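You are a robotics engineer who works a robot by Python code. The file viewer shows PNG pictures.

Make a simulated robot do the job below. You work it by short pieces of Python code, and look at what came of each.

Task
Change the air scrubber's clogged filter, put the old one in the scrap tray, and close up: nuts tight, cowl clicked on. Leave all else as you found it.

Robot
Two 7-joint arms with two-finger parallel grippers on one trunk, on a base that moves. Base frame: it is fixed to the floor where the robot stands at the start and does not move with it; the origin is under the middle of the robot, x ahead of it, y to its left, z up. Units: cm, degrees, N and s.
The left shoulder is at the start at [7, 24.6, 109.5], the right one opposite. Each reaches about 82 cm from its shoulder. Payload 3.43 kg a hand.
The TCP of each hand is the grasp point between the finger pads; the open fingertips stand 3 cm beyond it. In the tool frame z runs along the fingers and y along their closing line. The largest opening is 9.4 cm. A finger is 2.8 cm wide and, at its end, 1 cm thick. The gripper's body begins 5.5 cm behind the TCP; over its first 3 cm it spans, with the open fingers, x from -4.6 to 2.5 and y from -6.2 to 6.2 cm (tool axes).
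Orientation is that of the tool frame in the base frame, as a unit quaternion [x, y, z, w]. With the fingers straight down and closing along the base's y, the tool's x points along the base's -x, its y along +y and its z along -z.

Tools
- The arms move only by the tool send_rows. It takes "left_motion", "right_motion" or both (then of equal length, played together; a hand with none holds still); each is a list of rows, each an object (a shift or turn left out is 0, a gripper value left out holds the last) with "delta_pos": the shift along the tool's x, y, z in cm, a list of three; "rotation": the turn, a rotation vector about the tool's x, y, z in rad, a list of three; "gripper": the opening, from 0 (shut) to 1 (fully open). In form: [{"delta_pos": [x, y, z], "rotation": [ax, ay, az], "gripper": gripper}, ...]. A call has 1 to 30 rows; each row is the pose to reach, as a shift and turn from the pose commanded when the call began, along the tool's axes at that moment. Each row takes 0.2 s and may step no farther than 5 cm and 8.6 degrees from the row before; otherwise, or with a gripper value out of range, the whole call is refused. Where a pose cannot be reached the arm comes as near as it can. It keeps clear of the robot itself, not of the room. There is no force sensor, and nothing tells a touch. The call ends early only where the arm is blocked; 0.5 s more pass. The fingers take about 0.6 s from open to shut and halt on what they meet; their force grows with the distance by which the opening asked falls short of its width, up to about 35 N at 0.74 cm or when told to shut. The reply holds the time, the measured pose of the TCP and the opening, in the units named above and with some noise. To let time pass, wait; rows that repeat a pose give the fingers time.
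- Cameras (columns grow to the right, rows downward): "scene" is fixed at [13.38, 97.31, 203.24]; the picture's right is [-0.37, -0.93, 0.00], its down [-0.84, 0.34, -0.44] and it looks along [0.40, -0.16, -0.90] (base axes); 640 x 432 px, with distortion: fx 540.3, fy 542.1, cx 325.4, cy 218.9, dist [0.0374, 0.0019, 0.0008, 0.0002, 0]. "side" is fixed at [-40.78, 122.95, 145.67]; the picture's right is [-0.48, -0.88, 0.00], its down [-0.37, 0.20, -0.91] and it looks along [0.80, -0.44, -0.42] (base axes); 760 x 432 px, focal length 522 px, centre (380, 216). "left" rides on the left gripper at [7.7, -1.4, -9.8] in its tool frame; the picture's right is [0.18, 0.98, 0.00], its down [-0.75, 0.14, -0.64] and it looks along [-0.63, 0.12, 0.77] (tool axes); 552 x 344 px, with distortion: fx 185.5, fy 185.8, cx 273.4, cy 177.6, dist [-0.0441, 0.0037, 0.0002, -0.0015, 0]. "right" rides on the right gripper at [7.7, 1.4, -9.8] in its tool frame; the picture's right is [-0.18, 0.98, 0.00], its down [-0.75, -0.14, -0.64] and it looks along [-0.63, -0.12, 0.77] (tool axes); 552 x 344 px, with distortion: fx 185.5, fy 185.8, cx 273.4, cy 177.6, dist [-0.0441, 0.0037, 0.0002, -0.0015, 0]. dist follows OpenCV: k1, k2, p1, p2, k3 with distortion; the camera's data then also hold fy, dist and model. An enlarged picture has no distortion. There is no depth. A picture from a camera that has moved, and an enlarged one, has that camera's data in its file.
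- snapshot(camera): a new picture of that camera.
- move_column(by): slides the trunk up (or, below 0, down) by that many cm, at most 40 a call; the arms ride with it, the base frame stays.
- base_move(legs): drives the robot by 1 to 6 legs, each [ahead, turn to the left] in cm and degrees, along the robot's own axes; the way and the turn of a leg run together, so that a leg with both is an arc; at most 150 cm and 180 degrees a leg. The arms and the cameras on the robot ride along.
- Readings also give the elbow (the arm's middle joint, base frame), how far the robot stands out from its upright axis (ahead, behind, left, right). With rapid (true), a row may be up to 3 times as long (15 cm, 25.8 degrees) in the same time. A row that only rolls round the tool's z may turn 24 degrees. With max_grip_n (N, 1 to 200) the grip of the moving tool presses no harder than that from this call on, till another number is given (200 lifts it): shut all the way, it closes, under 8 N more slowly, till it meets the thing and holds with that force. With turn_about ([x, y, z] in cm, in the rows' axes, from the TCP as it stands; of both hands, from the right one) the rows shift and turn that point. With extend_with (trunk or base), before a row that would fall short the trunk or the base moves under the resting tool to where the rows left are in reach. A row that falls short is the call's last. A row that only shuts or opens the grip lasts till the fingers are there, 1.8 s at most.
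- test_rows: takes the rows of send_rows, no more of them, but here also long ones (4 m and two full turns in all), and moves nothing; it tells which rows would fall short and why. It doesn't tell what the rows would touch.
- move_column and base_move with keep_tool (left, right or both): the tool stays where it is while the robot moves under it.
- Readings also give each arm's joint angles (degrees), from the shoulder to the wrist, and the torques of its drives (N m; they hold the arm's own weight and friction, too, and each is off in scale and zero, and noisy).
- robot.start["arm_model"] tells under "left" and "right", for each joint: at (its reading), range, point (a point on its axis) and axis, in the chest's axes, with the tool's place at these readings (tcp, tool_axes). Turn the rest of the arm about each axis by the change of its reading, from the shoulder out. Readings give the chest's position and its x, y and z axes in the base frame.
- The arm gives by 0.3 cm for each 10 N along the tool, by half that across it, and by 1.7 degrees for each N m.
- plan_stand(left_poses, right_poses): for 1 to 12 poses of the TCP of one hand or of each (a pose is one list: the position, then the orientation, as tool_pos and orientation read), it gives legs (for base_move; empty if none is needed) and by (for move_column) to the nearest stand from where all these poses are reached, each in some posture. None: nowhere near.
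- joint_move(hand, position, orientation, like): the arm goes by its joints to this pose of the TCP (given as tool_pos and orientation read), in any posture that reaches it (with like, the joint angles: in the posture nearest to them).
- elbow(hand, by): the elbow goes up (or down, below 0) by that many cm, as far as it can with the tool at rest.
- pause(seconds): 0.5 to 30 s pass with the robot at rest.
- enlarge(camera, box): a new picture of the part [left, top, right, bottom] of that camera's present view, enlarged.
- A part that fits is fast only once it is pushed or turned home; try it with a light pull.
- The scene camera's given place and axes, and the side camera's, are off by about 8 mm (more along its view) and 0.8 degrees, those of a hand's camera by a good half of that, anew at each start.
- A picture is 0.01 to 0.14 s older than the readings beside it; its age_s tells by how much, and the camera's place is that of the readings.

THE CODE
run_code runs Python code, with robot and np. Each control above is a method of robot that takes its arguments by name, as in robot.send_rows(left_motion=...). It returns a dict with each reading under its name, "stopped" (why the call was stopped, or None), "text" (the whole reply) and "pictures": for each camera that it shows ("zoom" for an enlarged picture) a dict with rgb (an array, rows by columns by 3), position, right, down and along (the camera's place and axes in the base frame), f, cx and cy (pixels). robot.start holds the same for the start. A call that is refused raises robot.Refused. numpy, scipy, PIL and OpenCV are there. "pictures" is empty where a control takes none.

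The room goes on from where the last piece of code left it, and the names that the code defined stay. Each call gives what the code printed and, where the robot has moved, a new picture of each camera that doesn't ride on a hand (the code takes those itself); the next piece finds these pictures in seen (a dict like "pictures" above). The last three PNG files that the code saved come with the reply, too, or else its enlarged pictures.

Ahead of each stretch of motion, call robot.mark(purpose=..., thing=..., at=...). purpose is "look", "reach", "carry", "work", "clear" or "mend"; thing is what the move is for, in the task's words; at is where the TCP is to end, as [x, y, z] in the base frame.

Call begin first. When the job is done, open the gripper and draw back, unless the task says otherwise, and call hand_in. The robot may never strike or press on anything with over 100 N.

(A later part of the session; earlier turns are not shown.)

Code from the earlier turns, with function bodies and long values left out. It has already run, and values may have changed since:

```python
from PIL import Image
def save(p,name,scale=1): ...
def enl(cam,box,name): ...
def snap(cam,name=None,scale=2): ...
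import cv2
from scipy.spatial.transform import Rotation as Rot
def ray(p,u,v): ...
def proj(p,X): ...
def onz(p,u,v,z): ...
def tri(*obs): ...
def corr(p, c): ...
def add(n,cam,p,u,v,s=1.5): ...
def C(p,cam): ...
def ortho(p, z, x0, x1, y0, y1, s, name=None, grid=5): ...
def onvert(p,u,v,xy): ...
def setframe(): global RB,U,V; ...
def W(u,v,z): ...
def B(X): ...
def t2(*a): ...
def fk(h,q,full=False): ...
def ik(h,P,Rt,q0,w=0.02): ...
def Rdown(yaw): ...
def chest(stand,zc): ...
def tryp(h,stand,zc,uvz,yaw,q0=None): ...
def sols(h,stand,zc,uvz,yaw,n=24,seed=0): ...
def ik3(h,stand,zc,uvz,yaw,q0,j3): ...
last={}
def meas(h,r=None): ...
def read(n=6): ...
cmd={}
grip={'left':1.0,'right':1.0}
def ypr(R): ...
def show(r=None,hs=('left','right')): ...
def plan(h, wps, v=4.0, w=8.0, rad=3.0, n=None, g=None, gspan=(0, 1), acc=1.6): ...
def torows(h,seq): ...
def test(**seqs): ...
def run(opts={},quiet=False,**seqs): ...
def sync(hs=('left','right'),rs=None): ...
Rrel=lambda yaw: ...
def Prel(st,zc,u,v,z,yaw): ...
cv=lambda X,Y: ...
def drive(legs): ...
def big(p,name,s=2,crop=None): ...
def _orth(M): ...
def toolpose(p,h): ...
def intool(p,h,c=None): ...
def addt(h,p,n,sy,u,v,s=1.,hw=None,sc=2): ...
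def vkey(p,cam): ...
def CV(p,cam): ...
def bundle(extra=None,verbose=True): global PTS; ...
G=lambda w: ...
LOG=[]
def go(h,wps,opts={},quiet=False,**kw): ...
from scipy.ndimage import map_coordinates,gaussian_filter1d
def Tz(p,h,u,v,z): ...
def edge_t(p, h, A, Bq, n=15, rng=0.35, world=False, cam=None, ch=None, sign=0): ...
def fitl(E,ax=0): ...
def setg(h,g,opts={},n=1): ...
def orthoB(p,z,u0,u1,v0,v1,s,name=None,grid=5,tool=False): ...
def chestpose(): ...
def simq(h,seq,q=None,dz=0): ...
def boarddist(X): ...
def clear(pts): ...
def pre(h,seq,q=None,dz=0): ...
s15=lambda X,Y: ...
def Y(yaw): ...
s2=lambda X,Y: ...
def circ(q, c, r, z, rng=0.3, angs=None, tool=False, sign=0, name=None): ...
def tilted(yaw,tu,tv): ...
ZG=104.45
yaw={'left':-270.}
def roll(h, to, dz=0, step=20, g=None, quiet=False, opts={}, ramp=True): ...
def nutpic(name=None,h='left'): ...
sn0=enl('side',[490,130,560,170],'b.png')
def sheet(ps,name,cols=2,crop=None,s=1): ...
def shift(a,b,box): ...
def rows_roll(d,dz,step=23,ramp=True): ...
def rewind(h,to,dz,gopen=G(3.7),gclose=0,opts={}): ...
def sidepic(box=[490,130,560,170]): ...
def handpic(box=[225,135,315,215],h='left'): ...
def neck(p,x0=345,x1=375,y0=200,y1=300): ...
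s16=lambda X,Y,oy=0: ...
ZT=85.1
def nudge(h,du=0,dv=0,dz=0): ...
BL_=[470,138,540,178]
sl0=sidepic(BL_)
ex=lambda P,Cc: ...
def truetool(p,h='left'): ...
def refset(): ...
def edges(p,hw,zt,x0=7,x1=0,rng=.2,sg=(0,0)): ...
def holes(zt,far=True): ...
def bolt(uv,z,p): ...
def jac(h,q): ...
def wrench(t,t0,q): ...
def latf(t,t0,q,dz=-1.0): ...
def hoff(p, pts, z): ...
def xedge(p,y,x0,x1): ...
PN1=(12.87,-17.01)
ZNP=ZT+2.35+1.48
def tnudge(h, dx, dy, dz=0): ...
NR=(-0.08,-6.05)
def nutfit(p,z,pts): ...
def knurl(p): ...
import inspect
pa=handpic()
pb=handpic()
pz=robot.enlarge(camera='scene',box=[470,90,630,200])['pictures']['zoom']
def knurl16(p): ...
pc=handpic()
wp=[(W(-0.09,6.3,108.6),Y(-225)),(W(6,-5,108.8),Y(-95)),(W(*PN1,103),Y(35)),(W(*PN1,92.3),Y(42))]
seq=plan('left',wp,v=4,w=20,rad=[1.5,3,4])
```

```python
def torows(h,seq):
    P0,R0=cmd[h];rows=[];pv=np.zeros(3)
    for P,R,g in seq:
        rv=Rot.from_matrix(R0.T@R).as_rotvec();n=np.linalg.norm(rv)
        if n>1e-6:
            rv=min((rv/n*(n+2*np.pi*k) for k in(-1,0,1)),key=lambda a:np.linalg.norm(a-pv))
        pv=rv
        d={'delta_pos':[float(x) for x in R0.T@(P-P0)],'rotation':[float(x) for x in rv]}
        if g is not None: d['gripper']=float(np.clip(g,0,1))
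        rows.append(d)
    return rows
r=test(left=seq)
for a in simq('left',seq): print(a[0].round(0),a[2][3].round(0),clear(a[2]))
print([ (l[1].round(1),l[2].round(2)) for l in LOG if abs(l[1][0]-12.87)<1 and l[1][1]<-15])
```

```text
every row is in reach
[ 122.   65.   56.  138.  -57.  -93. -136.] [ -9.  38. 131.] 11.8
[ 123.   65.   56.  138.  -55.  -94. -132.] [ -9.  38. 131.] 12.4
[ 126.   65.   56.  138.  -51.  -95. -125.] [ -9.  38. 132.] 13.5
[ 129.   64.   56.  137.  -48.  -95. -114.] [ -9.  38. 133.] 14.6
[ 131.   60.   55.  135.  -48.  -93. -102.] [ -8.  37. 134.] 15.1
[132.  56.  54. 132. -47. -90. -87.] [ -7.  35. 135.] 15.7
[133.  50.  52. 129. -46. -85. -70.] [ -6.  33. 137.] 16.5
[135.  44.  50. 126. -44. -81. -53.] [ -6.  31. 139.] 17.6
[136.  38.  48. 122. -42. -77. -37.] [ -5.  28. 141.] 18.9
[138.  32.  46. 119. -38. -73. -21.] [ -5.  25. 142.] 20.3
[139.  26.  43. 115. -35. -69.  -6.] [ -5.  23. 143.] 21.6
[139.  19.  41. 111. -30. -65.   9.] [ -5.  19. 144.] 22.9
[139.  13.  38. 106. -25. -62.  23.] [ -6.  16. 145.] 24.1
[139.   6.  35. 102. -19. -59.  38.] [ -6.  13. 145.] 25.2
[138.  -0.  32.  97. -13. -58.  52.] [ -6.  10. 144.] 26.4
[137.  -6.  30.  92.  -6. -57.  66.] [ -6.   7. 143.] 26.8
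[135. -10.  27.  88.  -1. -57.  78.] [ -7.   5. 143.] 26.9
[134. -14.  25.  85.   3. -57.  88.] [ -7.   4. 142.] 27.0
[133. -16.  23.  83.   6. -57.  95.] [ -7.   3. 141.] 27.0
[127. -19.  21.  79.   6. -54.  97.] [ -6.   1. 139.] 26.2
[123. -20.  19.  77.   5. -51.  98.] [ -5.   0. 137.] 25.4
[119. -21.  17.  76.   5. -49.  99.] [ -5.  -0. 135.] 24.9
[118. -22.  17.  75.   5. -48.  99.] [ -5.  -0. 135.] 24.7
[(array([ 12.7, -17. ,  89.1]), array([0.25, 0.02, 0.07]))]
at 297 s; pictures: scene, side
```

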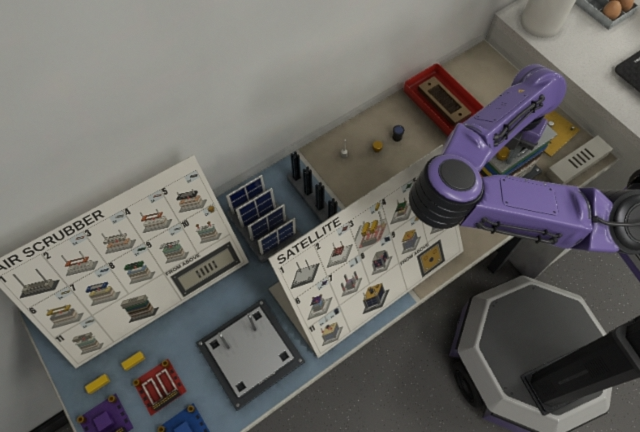

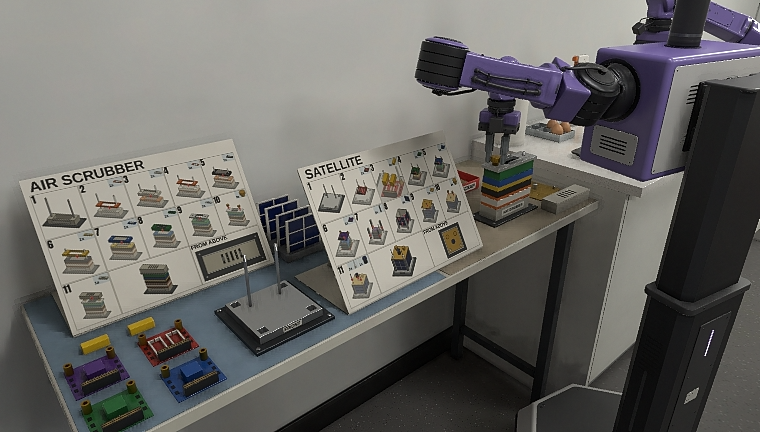

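```python
robot.mark(purpose="clear",thing="left nut",at=[float(x) for x in W(-0.09,6.3,108.6)])
setg('left',G(4.2))
robot.mark(purpose="reach",thing="right nut",at=[float(x) for x in W(*PN1,ZNP)])
try:
    r=go('left',wp,v=4,w=20,rad=[1.5,3,4])
except robot.Refused as e:
    print('refused',e)
    r=go('left',wp,v=4,w=8.3,rad=[1.5,3,4])
yaw['left']=42
p=handpic([225,110,325,210]);q=intool(p,'left')
zt=B(meas('left',last)[0])[2]-(ZNP-1.48)
nc=circ(q,(0,0),1.35,zt,.5,np.r_[120:241:4],tool=True);print(zt,nc)
big(p,'a.png',1)
sl1=sidepic(BL_);sheet([sl0,sl1],'b.png',2)
```

```text
left w 4.25 pos [ -0.12   6.3  104.37] tq [8.77, -2.47, 7.48, -1.2, -0.07, -0.01, -0.02] t 297.9
refused row 4 steps farther than a row can; nothing moved
left cmd [ 12.87 -17.01  92.3 ] err [ 0.22 -0.14 -0.19] [0.16 0.28 0.13] w 4.25 q [114.4, -13.5, 25.7, 74.5, -13.0, -51.1, 110.3] tq [15.91, 3.41, 2.77, -6.02, 0.08, -0.08, 0.05] ch 124.49 t 307.0
4.660000000000011 [0.1  0.04 1.37 0.01]
at 307 s; pictures: scene, side, a.png, b.png
```

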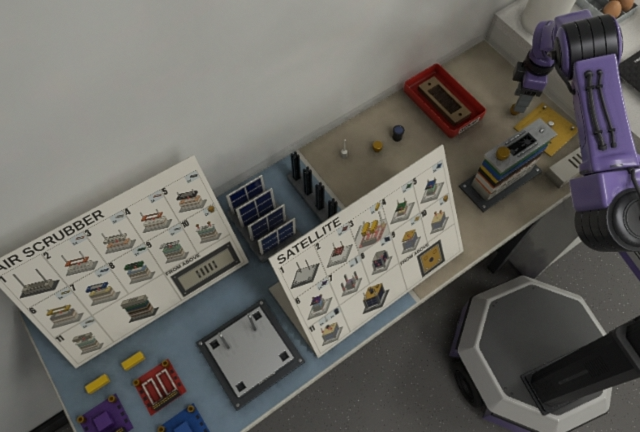

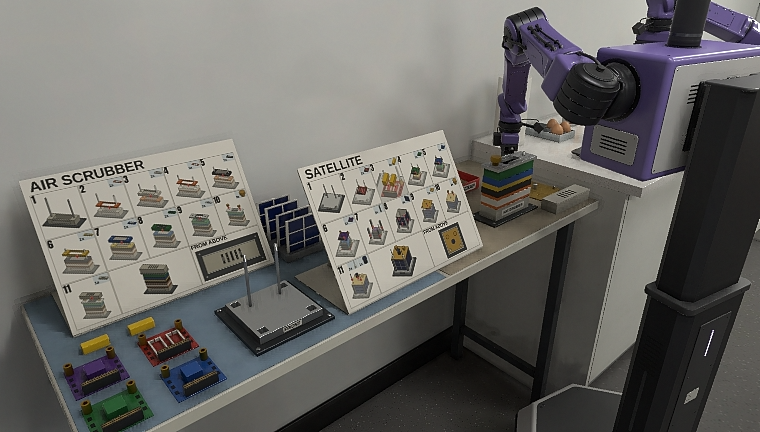

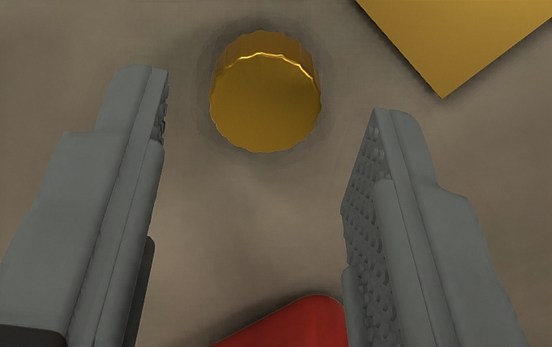

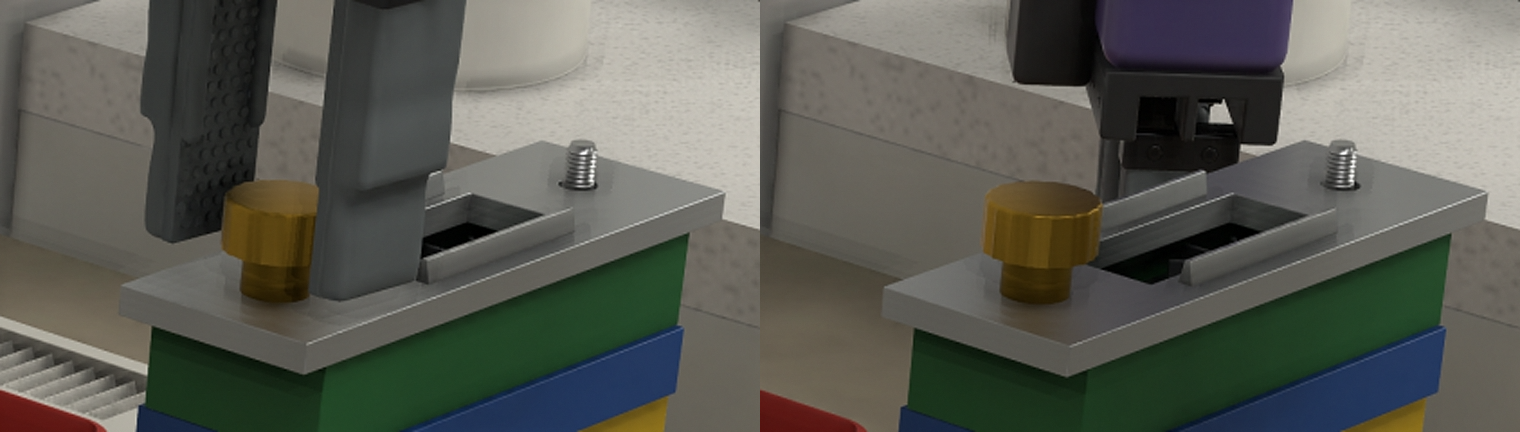

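```python
tnudge('left',nc[0]-.04,nc[1]+.02)
seq=plan('left',[(W(*PN1,ZNP+.05),Y(42))],v=2.5)
seq+=[seq[-1],(seq[-1][0],seq[-1][1],0)]
r=run(left=seq)
zg=B(meas('left',r)[0])[2];print('nut bottom below TCP',zg-ZT)
p=handpic();q=intool(p,'left')
nc=circ(q,(0,0),1.35,zg-87.45,.3,np.r_[135:226:3],tool=True);print(nc)
big(p,'a.png',1)
wp=[(W(*PN1,104),Y(46)),(W(7,-12,110),Y(55)),(W(*NR,110),Y(62)),(W(*NR,108),Y(62))]
seq=plan('left',wp,v=4,rad=[4,3,1]);pre('left',seq);r=test(left=seq)
```

```text
left uvz [ 13.03 -17.11  88.72] yaw,tilt [41.97 -0.03  0.11] w 2.63 q [109.6, -15.1, 23.5, 71.6, -13.9, -48.3, 109.4] el [ -2.   2. 131.]
t 309.0 chest [24.24, 13.78, 124.49] stopped None
nut bottom below TCP 3.6200000000000045
[ 0.14 -0.04  1.37  0.01]
pred q [160.   1.  30. 125.  -4. -46. 127.] el [-15.  12. 151.] max ik err 0.0 board clearance 21.0
every row is in reach
at 309 s; pictures: scene, side, a.png
```

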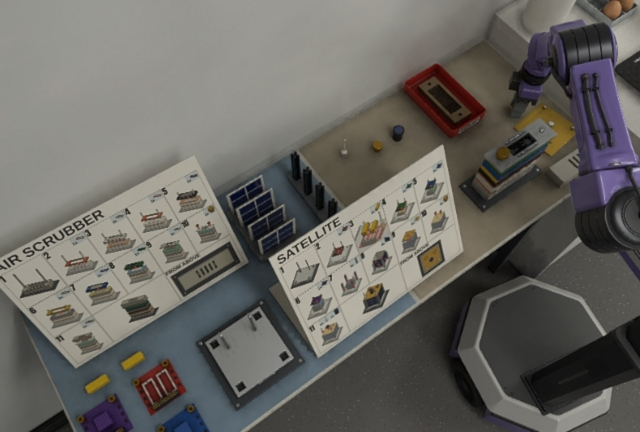

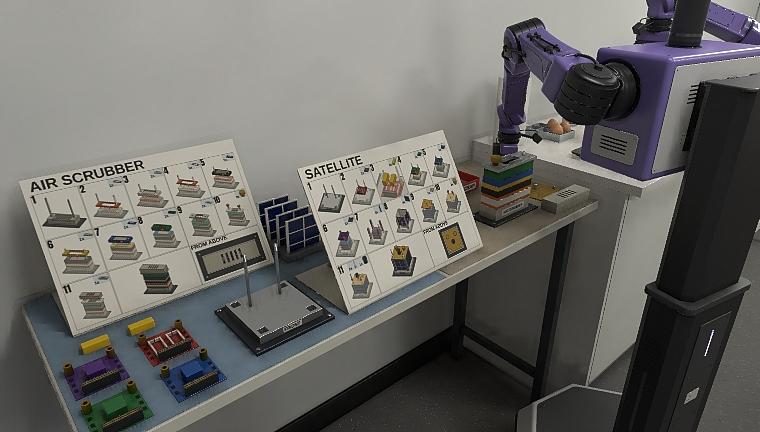

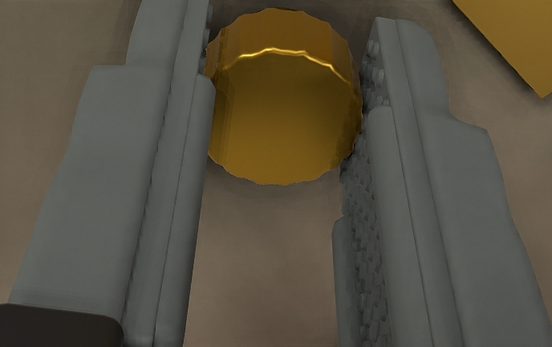

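```python
robot.mark(purpose="carry",thing="right nut",at=[float(x) for x in W(*NR,104.65)])
r=go('left',wp,v=4,rad=[4,3,1]);yaw['left']=62
p=handpic([235,95,315,185]);big(p,'a.png',1.5)
ps=sidepic();big(ps,'b.png',1)
q=intool(p,'left');zc=B(meas('left',last)[0])[2]
print(zc, circ(q,(0,0),1.35,1.27,.3,np.r_[135:226:3],tool=True))
print(proj(q,np.array([[0,0,zc-101.67],[0,0,zc-100.6]])))
```

```text
left cmd [ -0.08  -6.05 108.  ] err [ 0.11 -0.01 -0.06] [ 0.15 -0.06  0.09] w 2.63 q [160.0, 1.1, 30.0, 124.5, -5.0, -46.4, 127.7] tq [9.4, 3.22, 1.76, -5.53, 0.0, 0.09, 0.0] ch 124.43 t 312.1
107.94 [ 0.14 -0.03  1.36  0.01]
[[260.76 144.08]
 [261.12 124.82]]
at 312 s; pictures: scene, side, a.png, b.png
```

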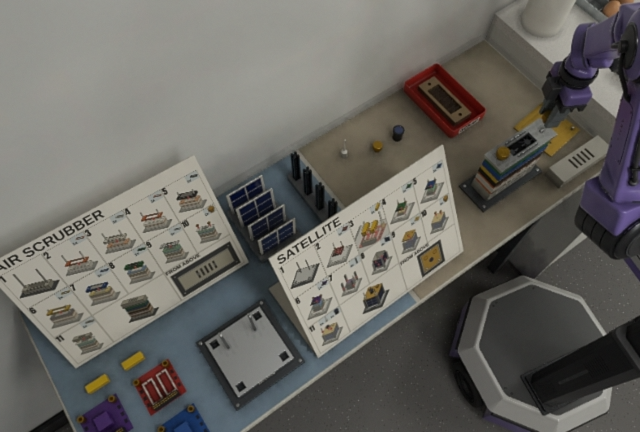

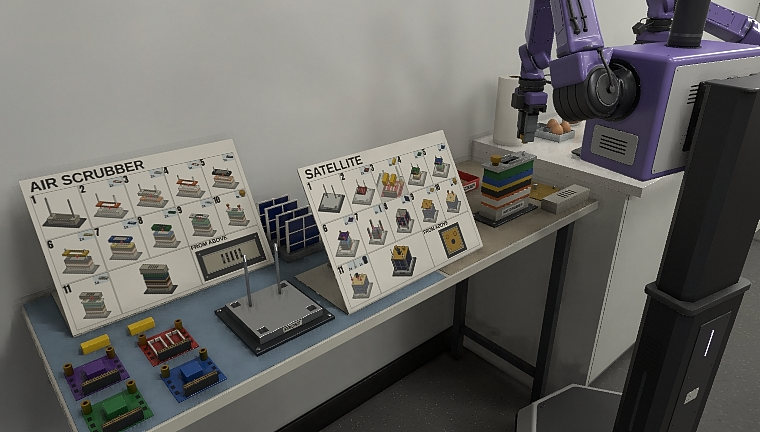

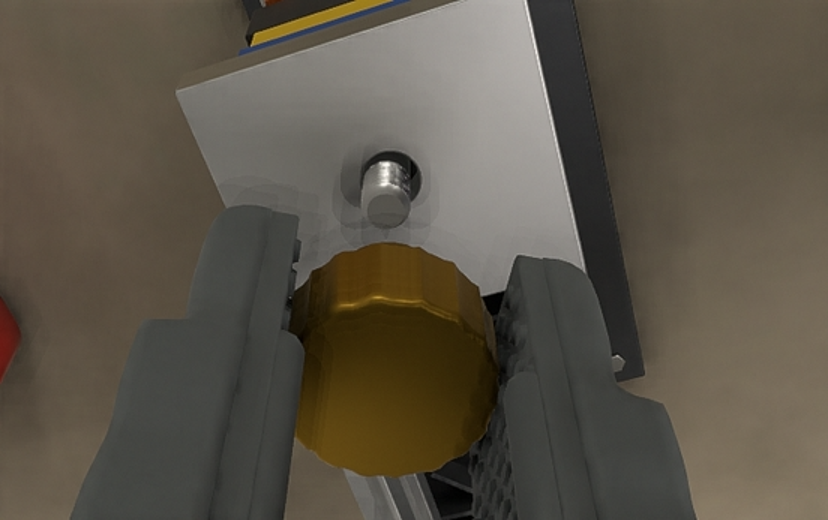

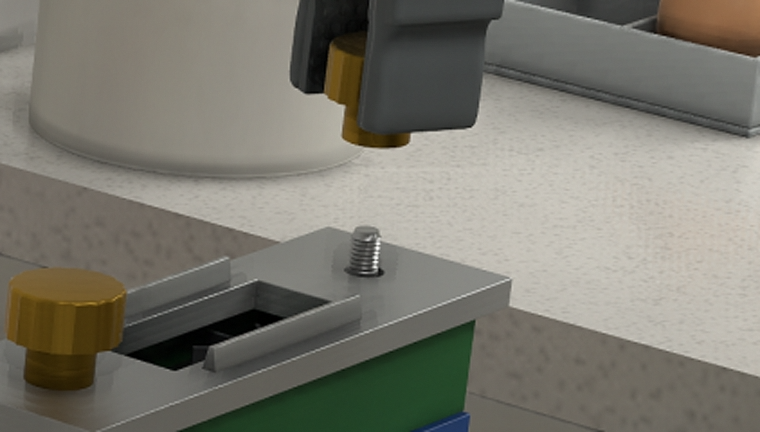

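```python
X=onz(q,257.3,139.6,zc-101.67);print('rod tip tool',X)
print('circ tip',circ(q,X[:2],.3,zc-101.67,.12,tool=True), circ(q,X[:2],.39,zc-101.6,.12,np.r_[90:271:6],tool=True))
print('hole',circ(q,(0,0.05),.48,zc-100.6,.2,np.r_[-100:101:6],tool=True))
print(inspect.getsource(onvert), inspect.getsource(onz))
# side view: lateral offset of nut axis to rod axis
def lat(ps,uv,z):
    X=B(onz(ps,uv[0],uv[1],z));return X
qs=ps
for name,uv,z in [('rod tip',(366,230),101.67),('hole',(364,270),100.6),('nut bottom',(376,139),zc-3.62)]:
    print(name,lat(qs,uv,z))
print('cam',B(np.array(ps['position'])))
crop=ps['rgb'][100:300,300:450];Image.fromarray(crop).resize((750,1000),Image.BICUBIC).save('c.png')
```

```text
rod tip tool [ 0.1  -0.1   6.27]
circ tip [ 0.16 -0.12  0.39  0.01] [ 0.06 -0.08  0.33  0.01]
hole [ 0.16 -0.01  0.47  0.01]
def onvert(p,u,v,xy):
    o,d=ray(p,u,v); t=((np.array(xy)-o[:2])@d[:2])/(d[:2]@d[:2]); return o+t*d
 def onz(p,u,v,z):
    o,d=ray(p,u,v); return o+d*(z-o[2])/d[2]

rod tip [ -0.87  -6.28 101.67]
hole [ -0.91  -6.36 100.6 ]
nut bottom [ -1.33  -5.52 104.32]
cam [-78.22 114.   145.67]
at 312 s; pictures: c.png
```

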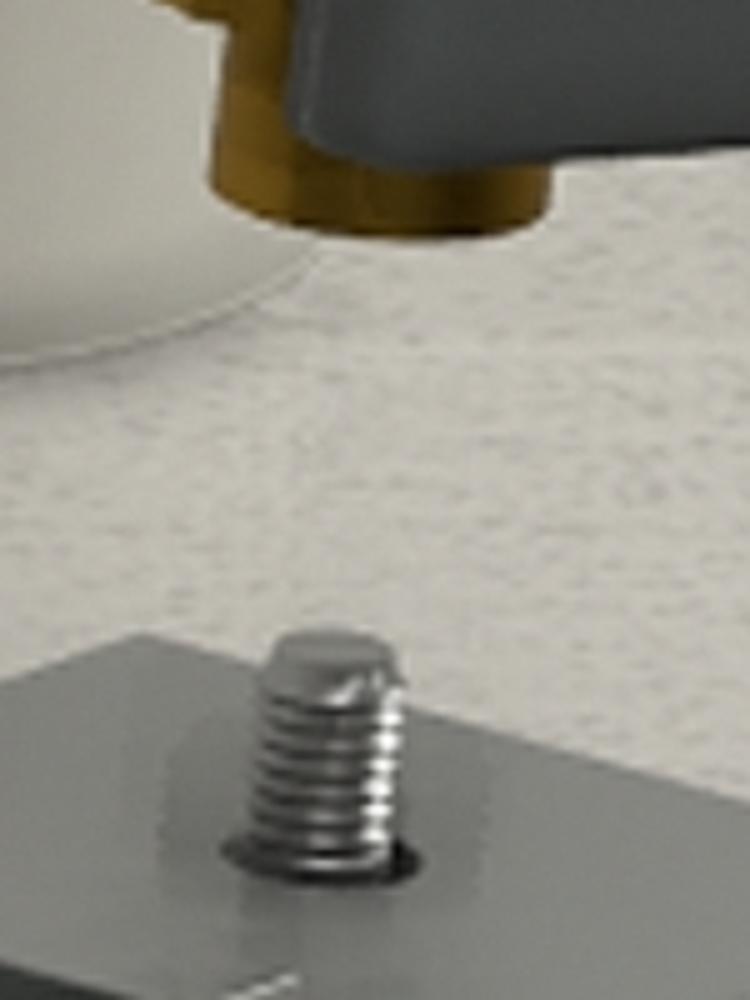

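```python
t0=np.array(last['left_joint torques'])
tnudge('left',0.06,-0.07)
r=go('left',[(W(*NR,105.0),Y(62))],v=1.5,acc=.8)
t1=np.array(r['left_joint torques']);print(latf(t1,t0,r['left_joint angles'],-3.7))
p=handpic([235,95,315,185]);q=intool(p,'left');print(circ(q,(0,0),1.35,1.27,.3,np.r_[135:226:3],tool=True))
big(p,'a.png',1.3);ps=sidepic();sheet([sn0,ps],'b.png',2)
```

```text
left cmd [ -0.08  -6.05 105.  ] err [ 0.19 -0.06 -0.14] [ 0.15 -0.06  0.09] w 2.63 q [156.2, -2.0, 29.0, 124.5, -6.8, -40.5, 126.4] tq [9.93, 3.65, 1.86, -5.76, 0.11, -0.03, -0.03] ch 124.51 t 313.4
(array([ 1.13, -0.06, -3.04,  0.02]), array([0.38, 0.31, 1.18, 0.04]))
[ 0.16 -0.04  1.37  0.01]
at 313 s; pictures: scene, side, a.png, b.png
```

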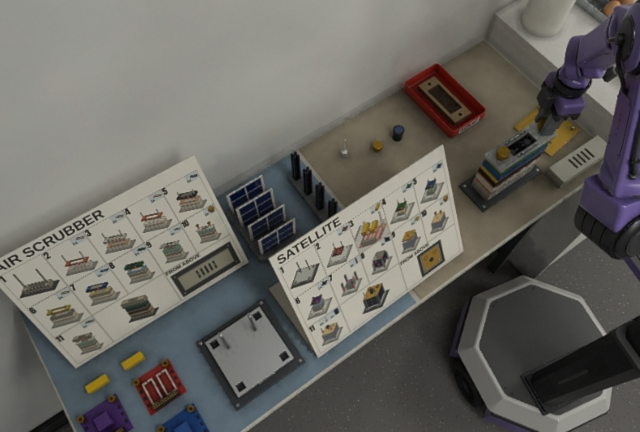

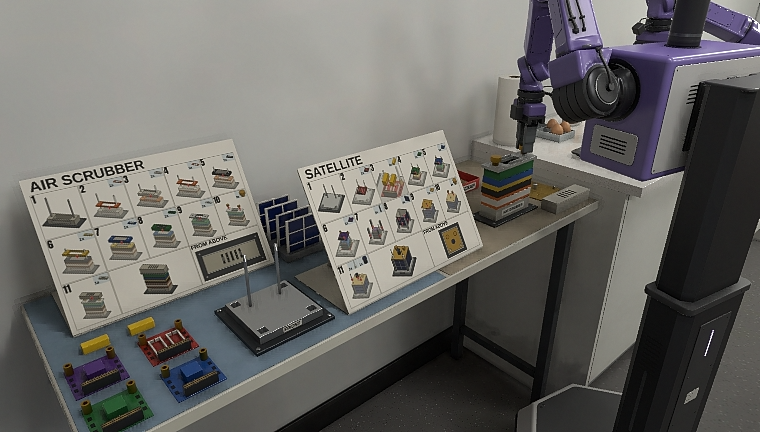

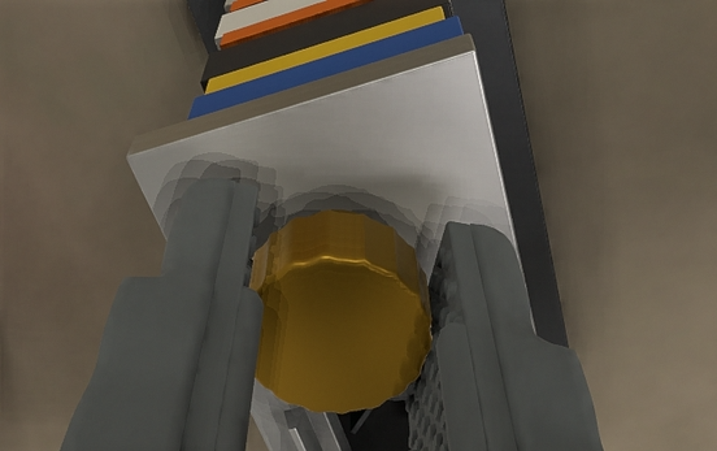

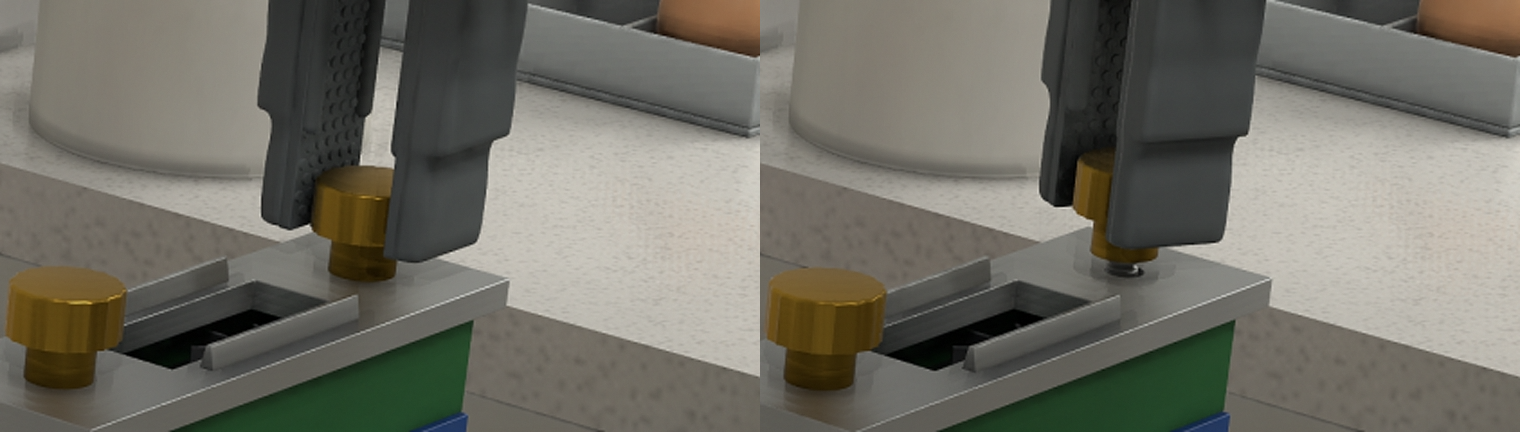

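```python
print([j['range'] for j in robot.start['arm_model']['left']['joints']] if 'joints' in robot.start['arm_model']['left'] else robot.start['arm_model']['left'])
seq=[(W(*NR,104.75),Y(a),None) for a in np.linspace(62,-272,18)[1:]]
r=test(left=seq)
for a in simq('left',seq): print(a[0].round(0),a[2][3].round(0),clear(a[2]))
```

```text
{'at': [164.98, -8.81, -48.0, 115.27, 39.66, -73.36, -35.05], 'range': [[-66.0, 170.0], [-23.0, 147.0], [-147.0, 147.0], [2.0, 144.0], [-164.0, 164.0], [-164.0, 164.0], [-172.0, 172.0]], 'point': [[6.99, 17.69, 0.01], [6.99, 24.61, 0.01], [9.21, 23.28, 8.3], [16.4, 22.35, 27.46], [23.32, 30.68, 24.97], [34.73, 47.27, 14.4], [34.73, 47.28, 8.9]], 'axis': [[0.0, -1.0, -0.0001], [-0.9659, 0.0, 0.259], [-0.2559, 0.1533, -0.9545], [-0.6913, 0.6612, 0.2916], [-0.5018, -0.7296, 0.4646], [0.4972, -0.709, 0.5001], [-0.0002, -0.0002, 1.0]], 'slides': [False, False, False, False, False, False, False], 'tcp': [34.73, 47.28, -4.6], 'tool_axes': [[-1.0, 0.0001, -0.0002], [0.0001, 1.0, 0.0002], [0.0002, 0.0002, -1.0]]}
every row is in reach
[154.   2.  31. 125. -15. -41. 114.] [-12.  12. 149.] 24.5
[151.   6.  33. 125. -22. -44. 101.] [-10.  14. 149.] 24.2
[148.  10.  35. 125. -29. -47.  88.] [ -9.  16. 148.] 23.8
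[145.  14.  38. 125. -34. -51.  74.] [ -8.  17. 147.] 23.2
[142.  18.  41. 125. -39. -55.  60.] [ -6.  19. 145.] 22.5
[139.  22.  43. 125. -43. -59.  45.] [ -5.  20. 144.] 21.7
[135.  25.  47. 125. -45. -63.  29.] [ -4.  22. 142.] 20.8
[132.  28.  50. 125. -48. -67.  12.] [ -3.  23. 141.] 19.9
[128.  30.  53. 125. -50. -71.  -5.] [ -3.  24. 139.] 18.9
[125.  32.  56. 125. -51. -75. -22.] [ -2.  24. 138.] 18.0
[122.  34.  59. 125. -52. -78. -39.] [ -2.  25. 137.] 17.1
[119.  35.  62. 125. -53. -81. -57.] [ -1.  25. 135.] 16.2
[115.  37.  65. 125. -54. -84. -75.] [ -1.  26. 134.] 15.3
[112.  38.  68. 125. -54. -87. -93.] [ -0.  26. 133.] 14.1
[ 109.   39.   71.  125.  -55.  -90. -111.] [ -0.  27. 132.] 12.9
[ 106.   39.   73.  125.  -55.  -93. -129.] [ -0.  27. 130.] 11.7
[ 103.   40.   76.  125.  -56.  -96. -148.] [  0.  27. 129.] 10.6
at 313 s; pictures: scene, side
```

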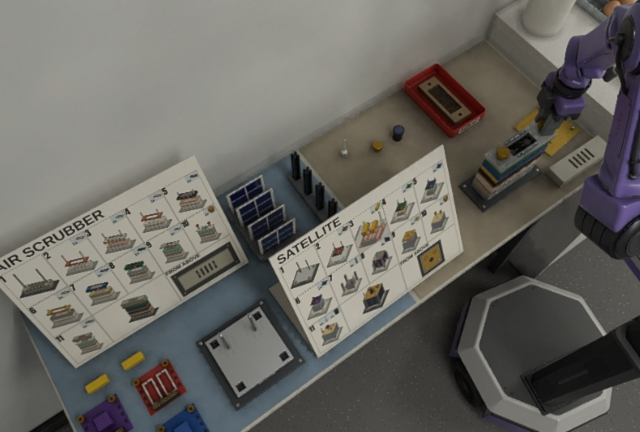

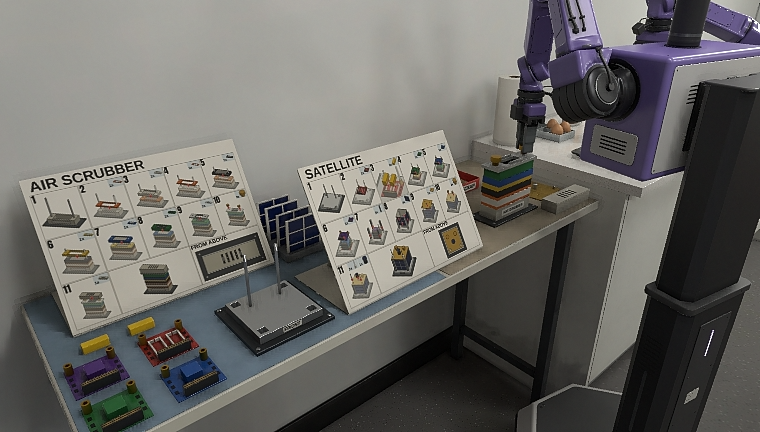

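```python
robot.mark(purpose="work",thing="right nut",at=[float(x) for x in W(*NR,104.45)])
r=go('left',[(W(*NR,104.8),Y(62))],v=1,acc=.8)
print(latf(r['left_joint torques'],t1,r['left_joint angles'],-3.7))
pa=sidepic()
r=roll('left',-272,dz=-0.12,step=22)
turnR=334
pb=sidepic();sheet([pa,pb],'b.png',2)
p=handpic();q=intool(p,'left');print(circ(q,(0,0),1.35,1.27,.3,np.r_[135:226:3],tool=True));big(p,'a.png',1)
```

```text
left cmd [ -0.08  -6.05 104.8 ] err [ 0.18 -0.07  0.05] [ 0.16  0.2  -0.07] w 2.63 q [156.0, -2.1, 29.0, 124.2, -6.8, -40.7, 126.4] tq [8.69, 2.97, 2.46, -4.71, 0.37, 0.16, 0.01] ch 124.46 t 314.0
(array([ 1.14,  1.48,  4.49, -0.04]), array([0.38, 0.31, 1.17, 0.04]))
yaw -272 cmd [ -0.08  -6.05 104.68] err [ 0.01 -0.13  0.22] [-0.07  0.09  0.33] w 2.63 q [101.7, 40.2, 77.6, 124.5, -55.8, -97.2, -147.1] tq [10.86, -0.64, 7.93, 0.08, 0.4, 0.23, -0.05] t 318.1 None
[ 0.17 -0.04  1.39  0.01]
at 318 s; pictures: scene, side, b.png, a.png
```

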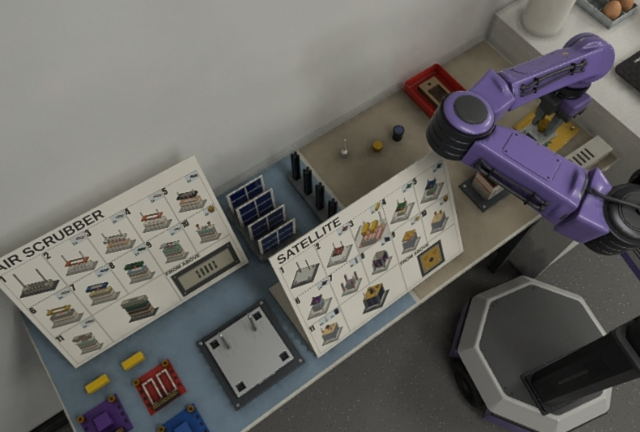

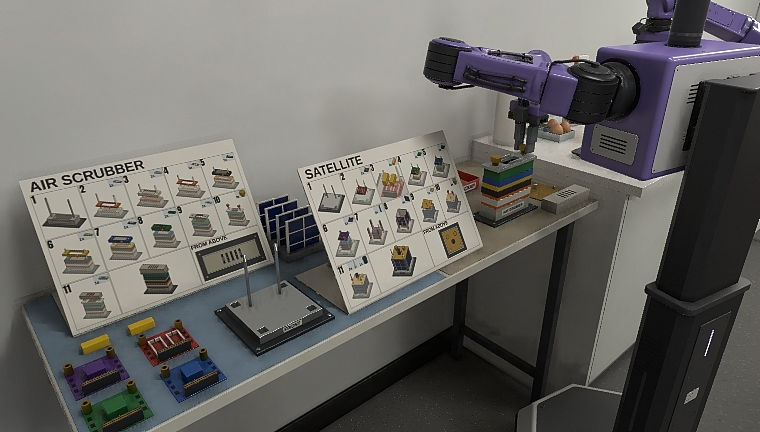

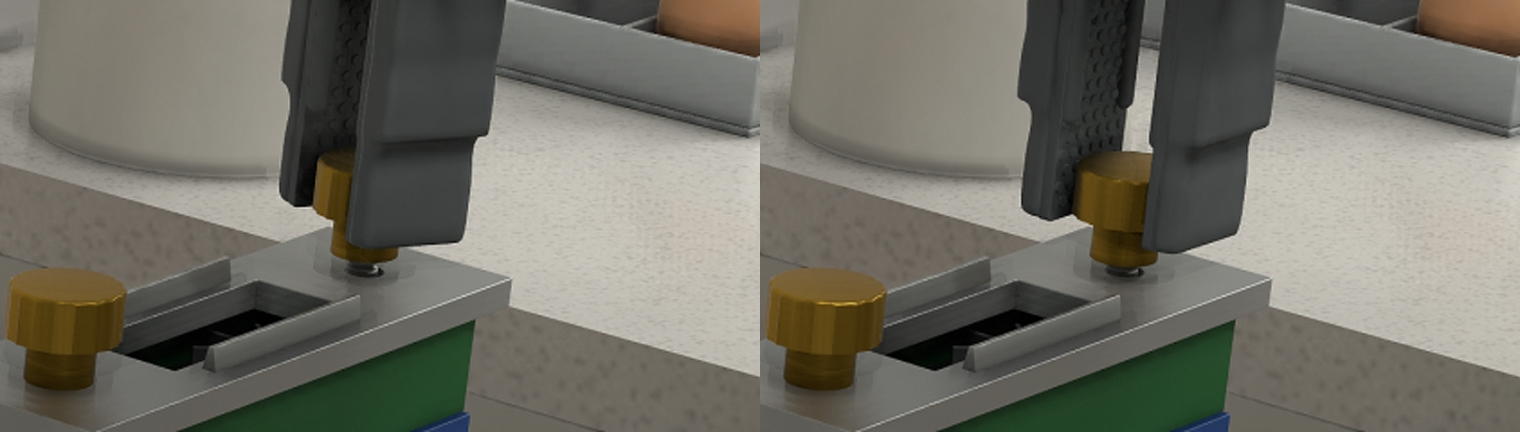

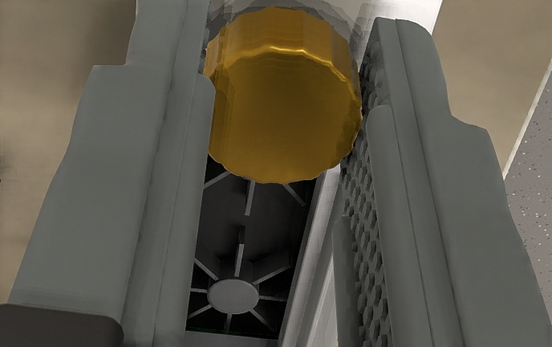

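```python
rewind('left',75,0.12)
r=roll('left',-272,dz=-0.12,step=22);turnR+=347
pa=sidepic()
rewind('left',75,0.0)
r=roll('left',-272,dz=-0.12,step=22);turnR+=347
pb=sidepic();sheet([pa,pb],'b.png',2)
p=handpic();q=intool(p,'left');print(turnR,circ(q,(0,0),1.35,1.4,.3,np.r_[135:226:3],tool=True));big(p,'a.png',1)
```

```text
regrip 75 cmd [ -0.08  -6.05 104.8 ] err [-0.   -0.18  0.05] w 2.63 q [156.8, -4.0, 28.0, 124.4, -2.8, -39.5, 135.6] clear 24.7 t 323.0 None
yaw -272 cmd [ -0.08  -6.05 104.68] err [ 0.1  -0.23  0.08] [-0.16  0.02  0.33] w 2.63 q [100.7, 40.4, 78.2, 124.5, -56.3, -97.6, -146.9] tq [11.23, 0.01, 8.14, 0.32, 0.39, -0.03, -0.06] t 327.1 None
regrip 75 cmd [ -0.08  -6.05 104.68] err [ 0.08 -0.27  0.08] w 2.63 q [156.3, -3.3, 28.4, 124.5, -4.6, -39.4, 137.1] clear 24.9 t 332.0 None
yaw -272 cmd [ -0.08  -6.05 104.56] err [ 0.26 -0.2  -0.02] [-0.16  0.02 -0.08] w 2.63 q [100.3, 40.5, 78.7, 124.6, -56.2, -98.0, -147.0] tq [11.38, -0.4, 7.97, 0.02, 0.35, -0.28, -0.07] t 336.1 None
1028 [-0.16 -0.03  1.29  0.02]
at 336 s; pictures: scene, side, b.png, a.png
```

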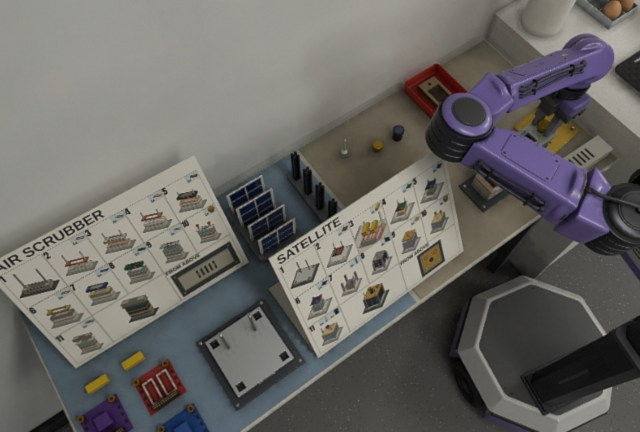

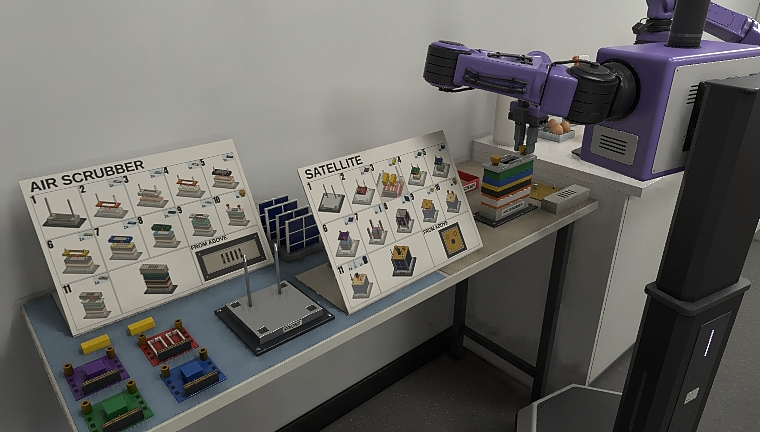

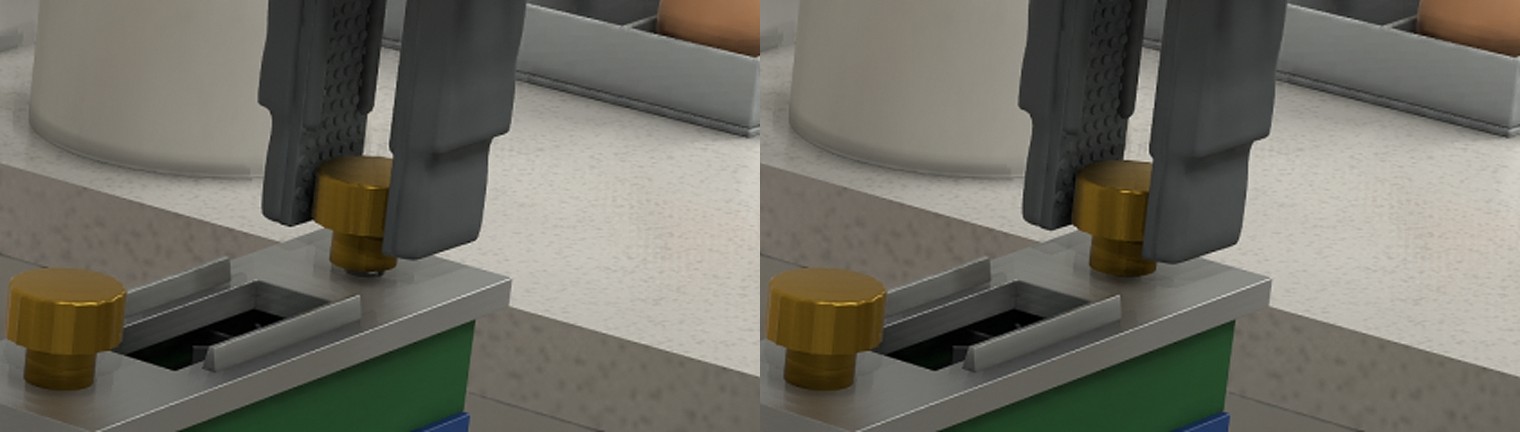

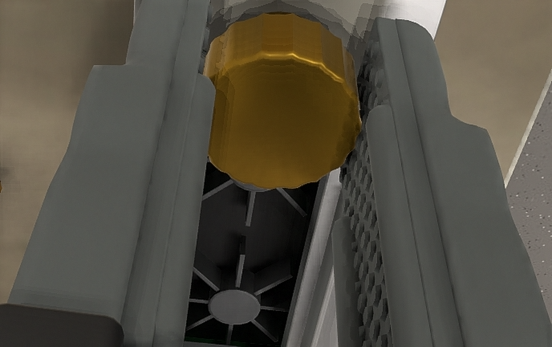

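```python
def rewind2(h,to,dz,du,dv,gopen=G(3.7)):
    d=to-yaw[h];P,R=cmd[h];rows=[{'gripper':gopen}]+rows_roll(d,dz)
    l=dict(rows[-1]);l['delta_pos']=[float(x) for x in np.array(l['delta_pos'])+R.T@(RB@np.array([du,dv,0]))]
    rows+=[l,dict(l,gripper=0)]
    r=robot.send_rows(**{h+'_motion':rows});last.update(r)
    cmd[h]=(P-R[:,2]*dz,R@Rot.from_rotvec([0,0,-np.radians(d)]).as_matrix());yaw[h]=to;grip[h]=0
    Pm,Rm=meas(h,r);print('regrip',to,'cmd',B(cmd[h][0]),'err',RB.T@(Pm-cmd[h][0]),'w',r[h+'_width'],'q',r[h+'_joint angles'],'t',r['time_s'],r['stopped'])
    if r['stopped']: print(r['text']);raise RuntimeError('stopped')
rewind2('left',75,0.0,-0.1,0.15)
r=roll('left',-272,dz=-0.11,step=22);turnR+=347
pb=sidepic();sheet([sn0,pb],'b.png',2)
p=handpic();q=intool(p,'left');print(turnR,circ(q,(0,0),1.35,1.4,.3,np.r_[135:226:3],tool=True));big(p,'a.png',1)
```

```text
regrip 75 cmd [ -0.08  -6.05 104.56] err [ 0.2  -0.06 -0.05] w 2.63 q [155.9, -2.5, 28.4, 124.7, -6.5, -39.1, 138.3] t 340.9 None
yaw -272 cmd [ -0.08  -6.05 104.45] err [ 0.24  0.03 -0.1 ] [-0.23  0.11  0.49] w 2.63 q [100.5, 40.7, 78.5, 124.8, -56.2, -97.9, -146.6] tq [10.64, -1.1, 8.05, 1.24, 1.03, 0.29, -0.1] t 344.9 None
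1375 [ 0.13 -0.03  1.39  0.02]
at 345 s; pictures: scene, side, b.png, a.png
```

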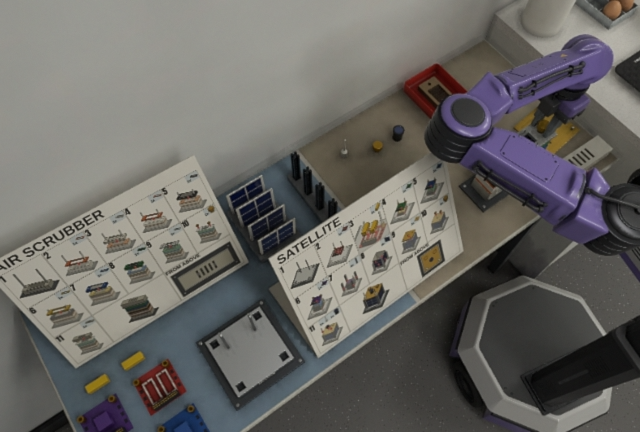

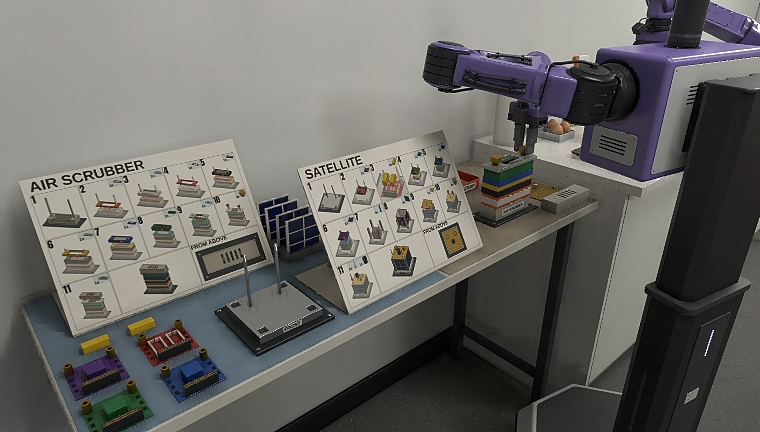

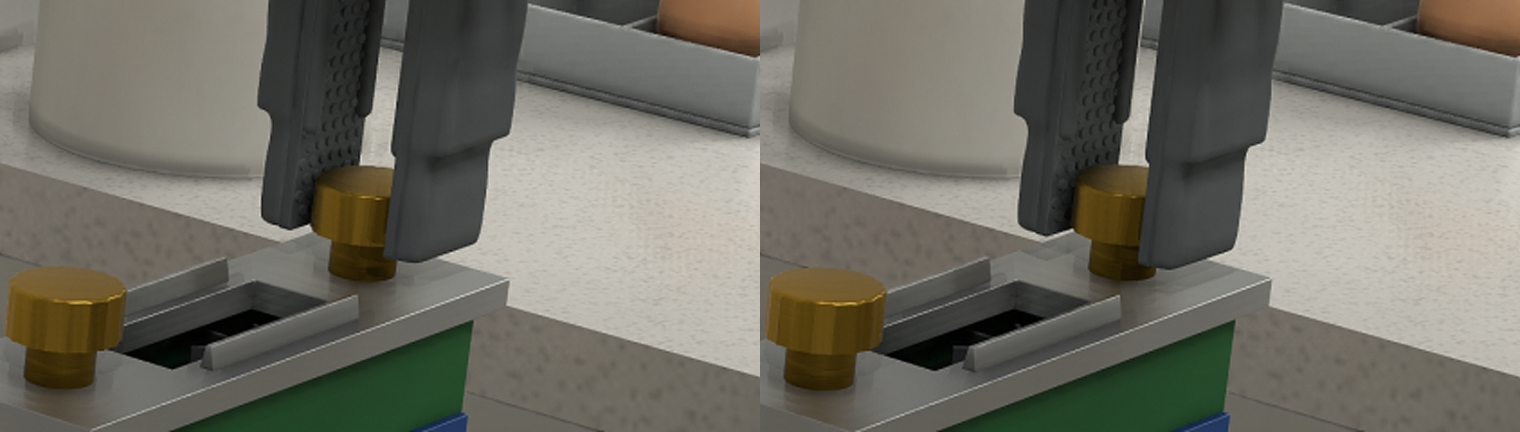

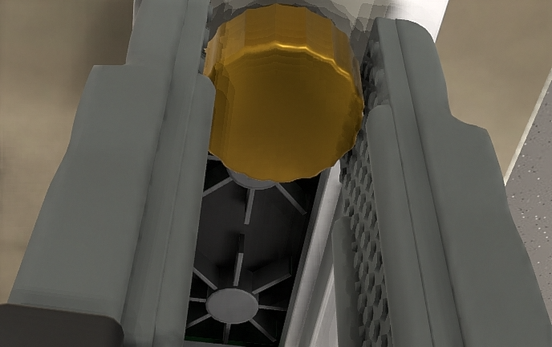

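```python
rewind2('left',75,0.08,0.0,-0.08)
pa=handpic()
r=roll('left',-95,dz=-0.05,step=18);turnR+=170
pb=handpic();print(turnR,knurl16(pa),knurl16(pb))
sheet([pa,pb],'k.png',2)
ps=sidepic();sheet([sn0,ps],'b.png',2)
```

```text
regrip 75 cmd [ -0.08  -6.05 104.53] err [ 0.13 -0.01 -0.06] w 2.63 q [155.4, -1.8, 28.8, 124.6, -7.5, -39.6, 139.3] t 349.8 None
yaw -95 cmd [ -0.08  -6.05 104.48] err [ 0.13  0.07 -0.08] [ 0.3  -0.21  1.22] w 2.63 q [127.8, 29.8, 52.6, 124.6, -50.1, -71.1, 16.4] tq [10.29, -0.52, 8.37, -1.05, 0.48, 0.41, -0.42] t 352.6 None
1545 (np.float64(-5.9), np.float64(0.0079)) (np.float64(-0.3), np.float64(0.0179))
at 353 s; pictures: scene, side, k.png, b.png
```

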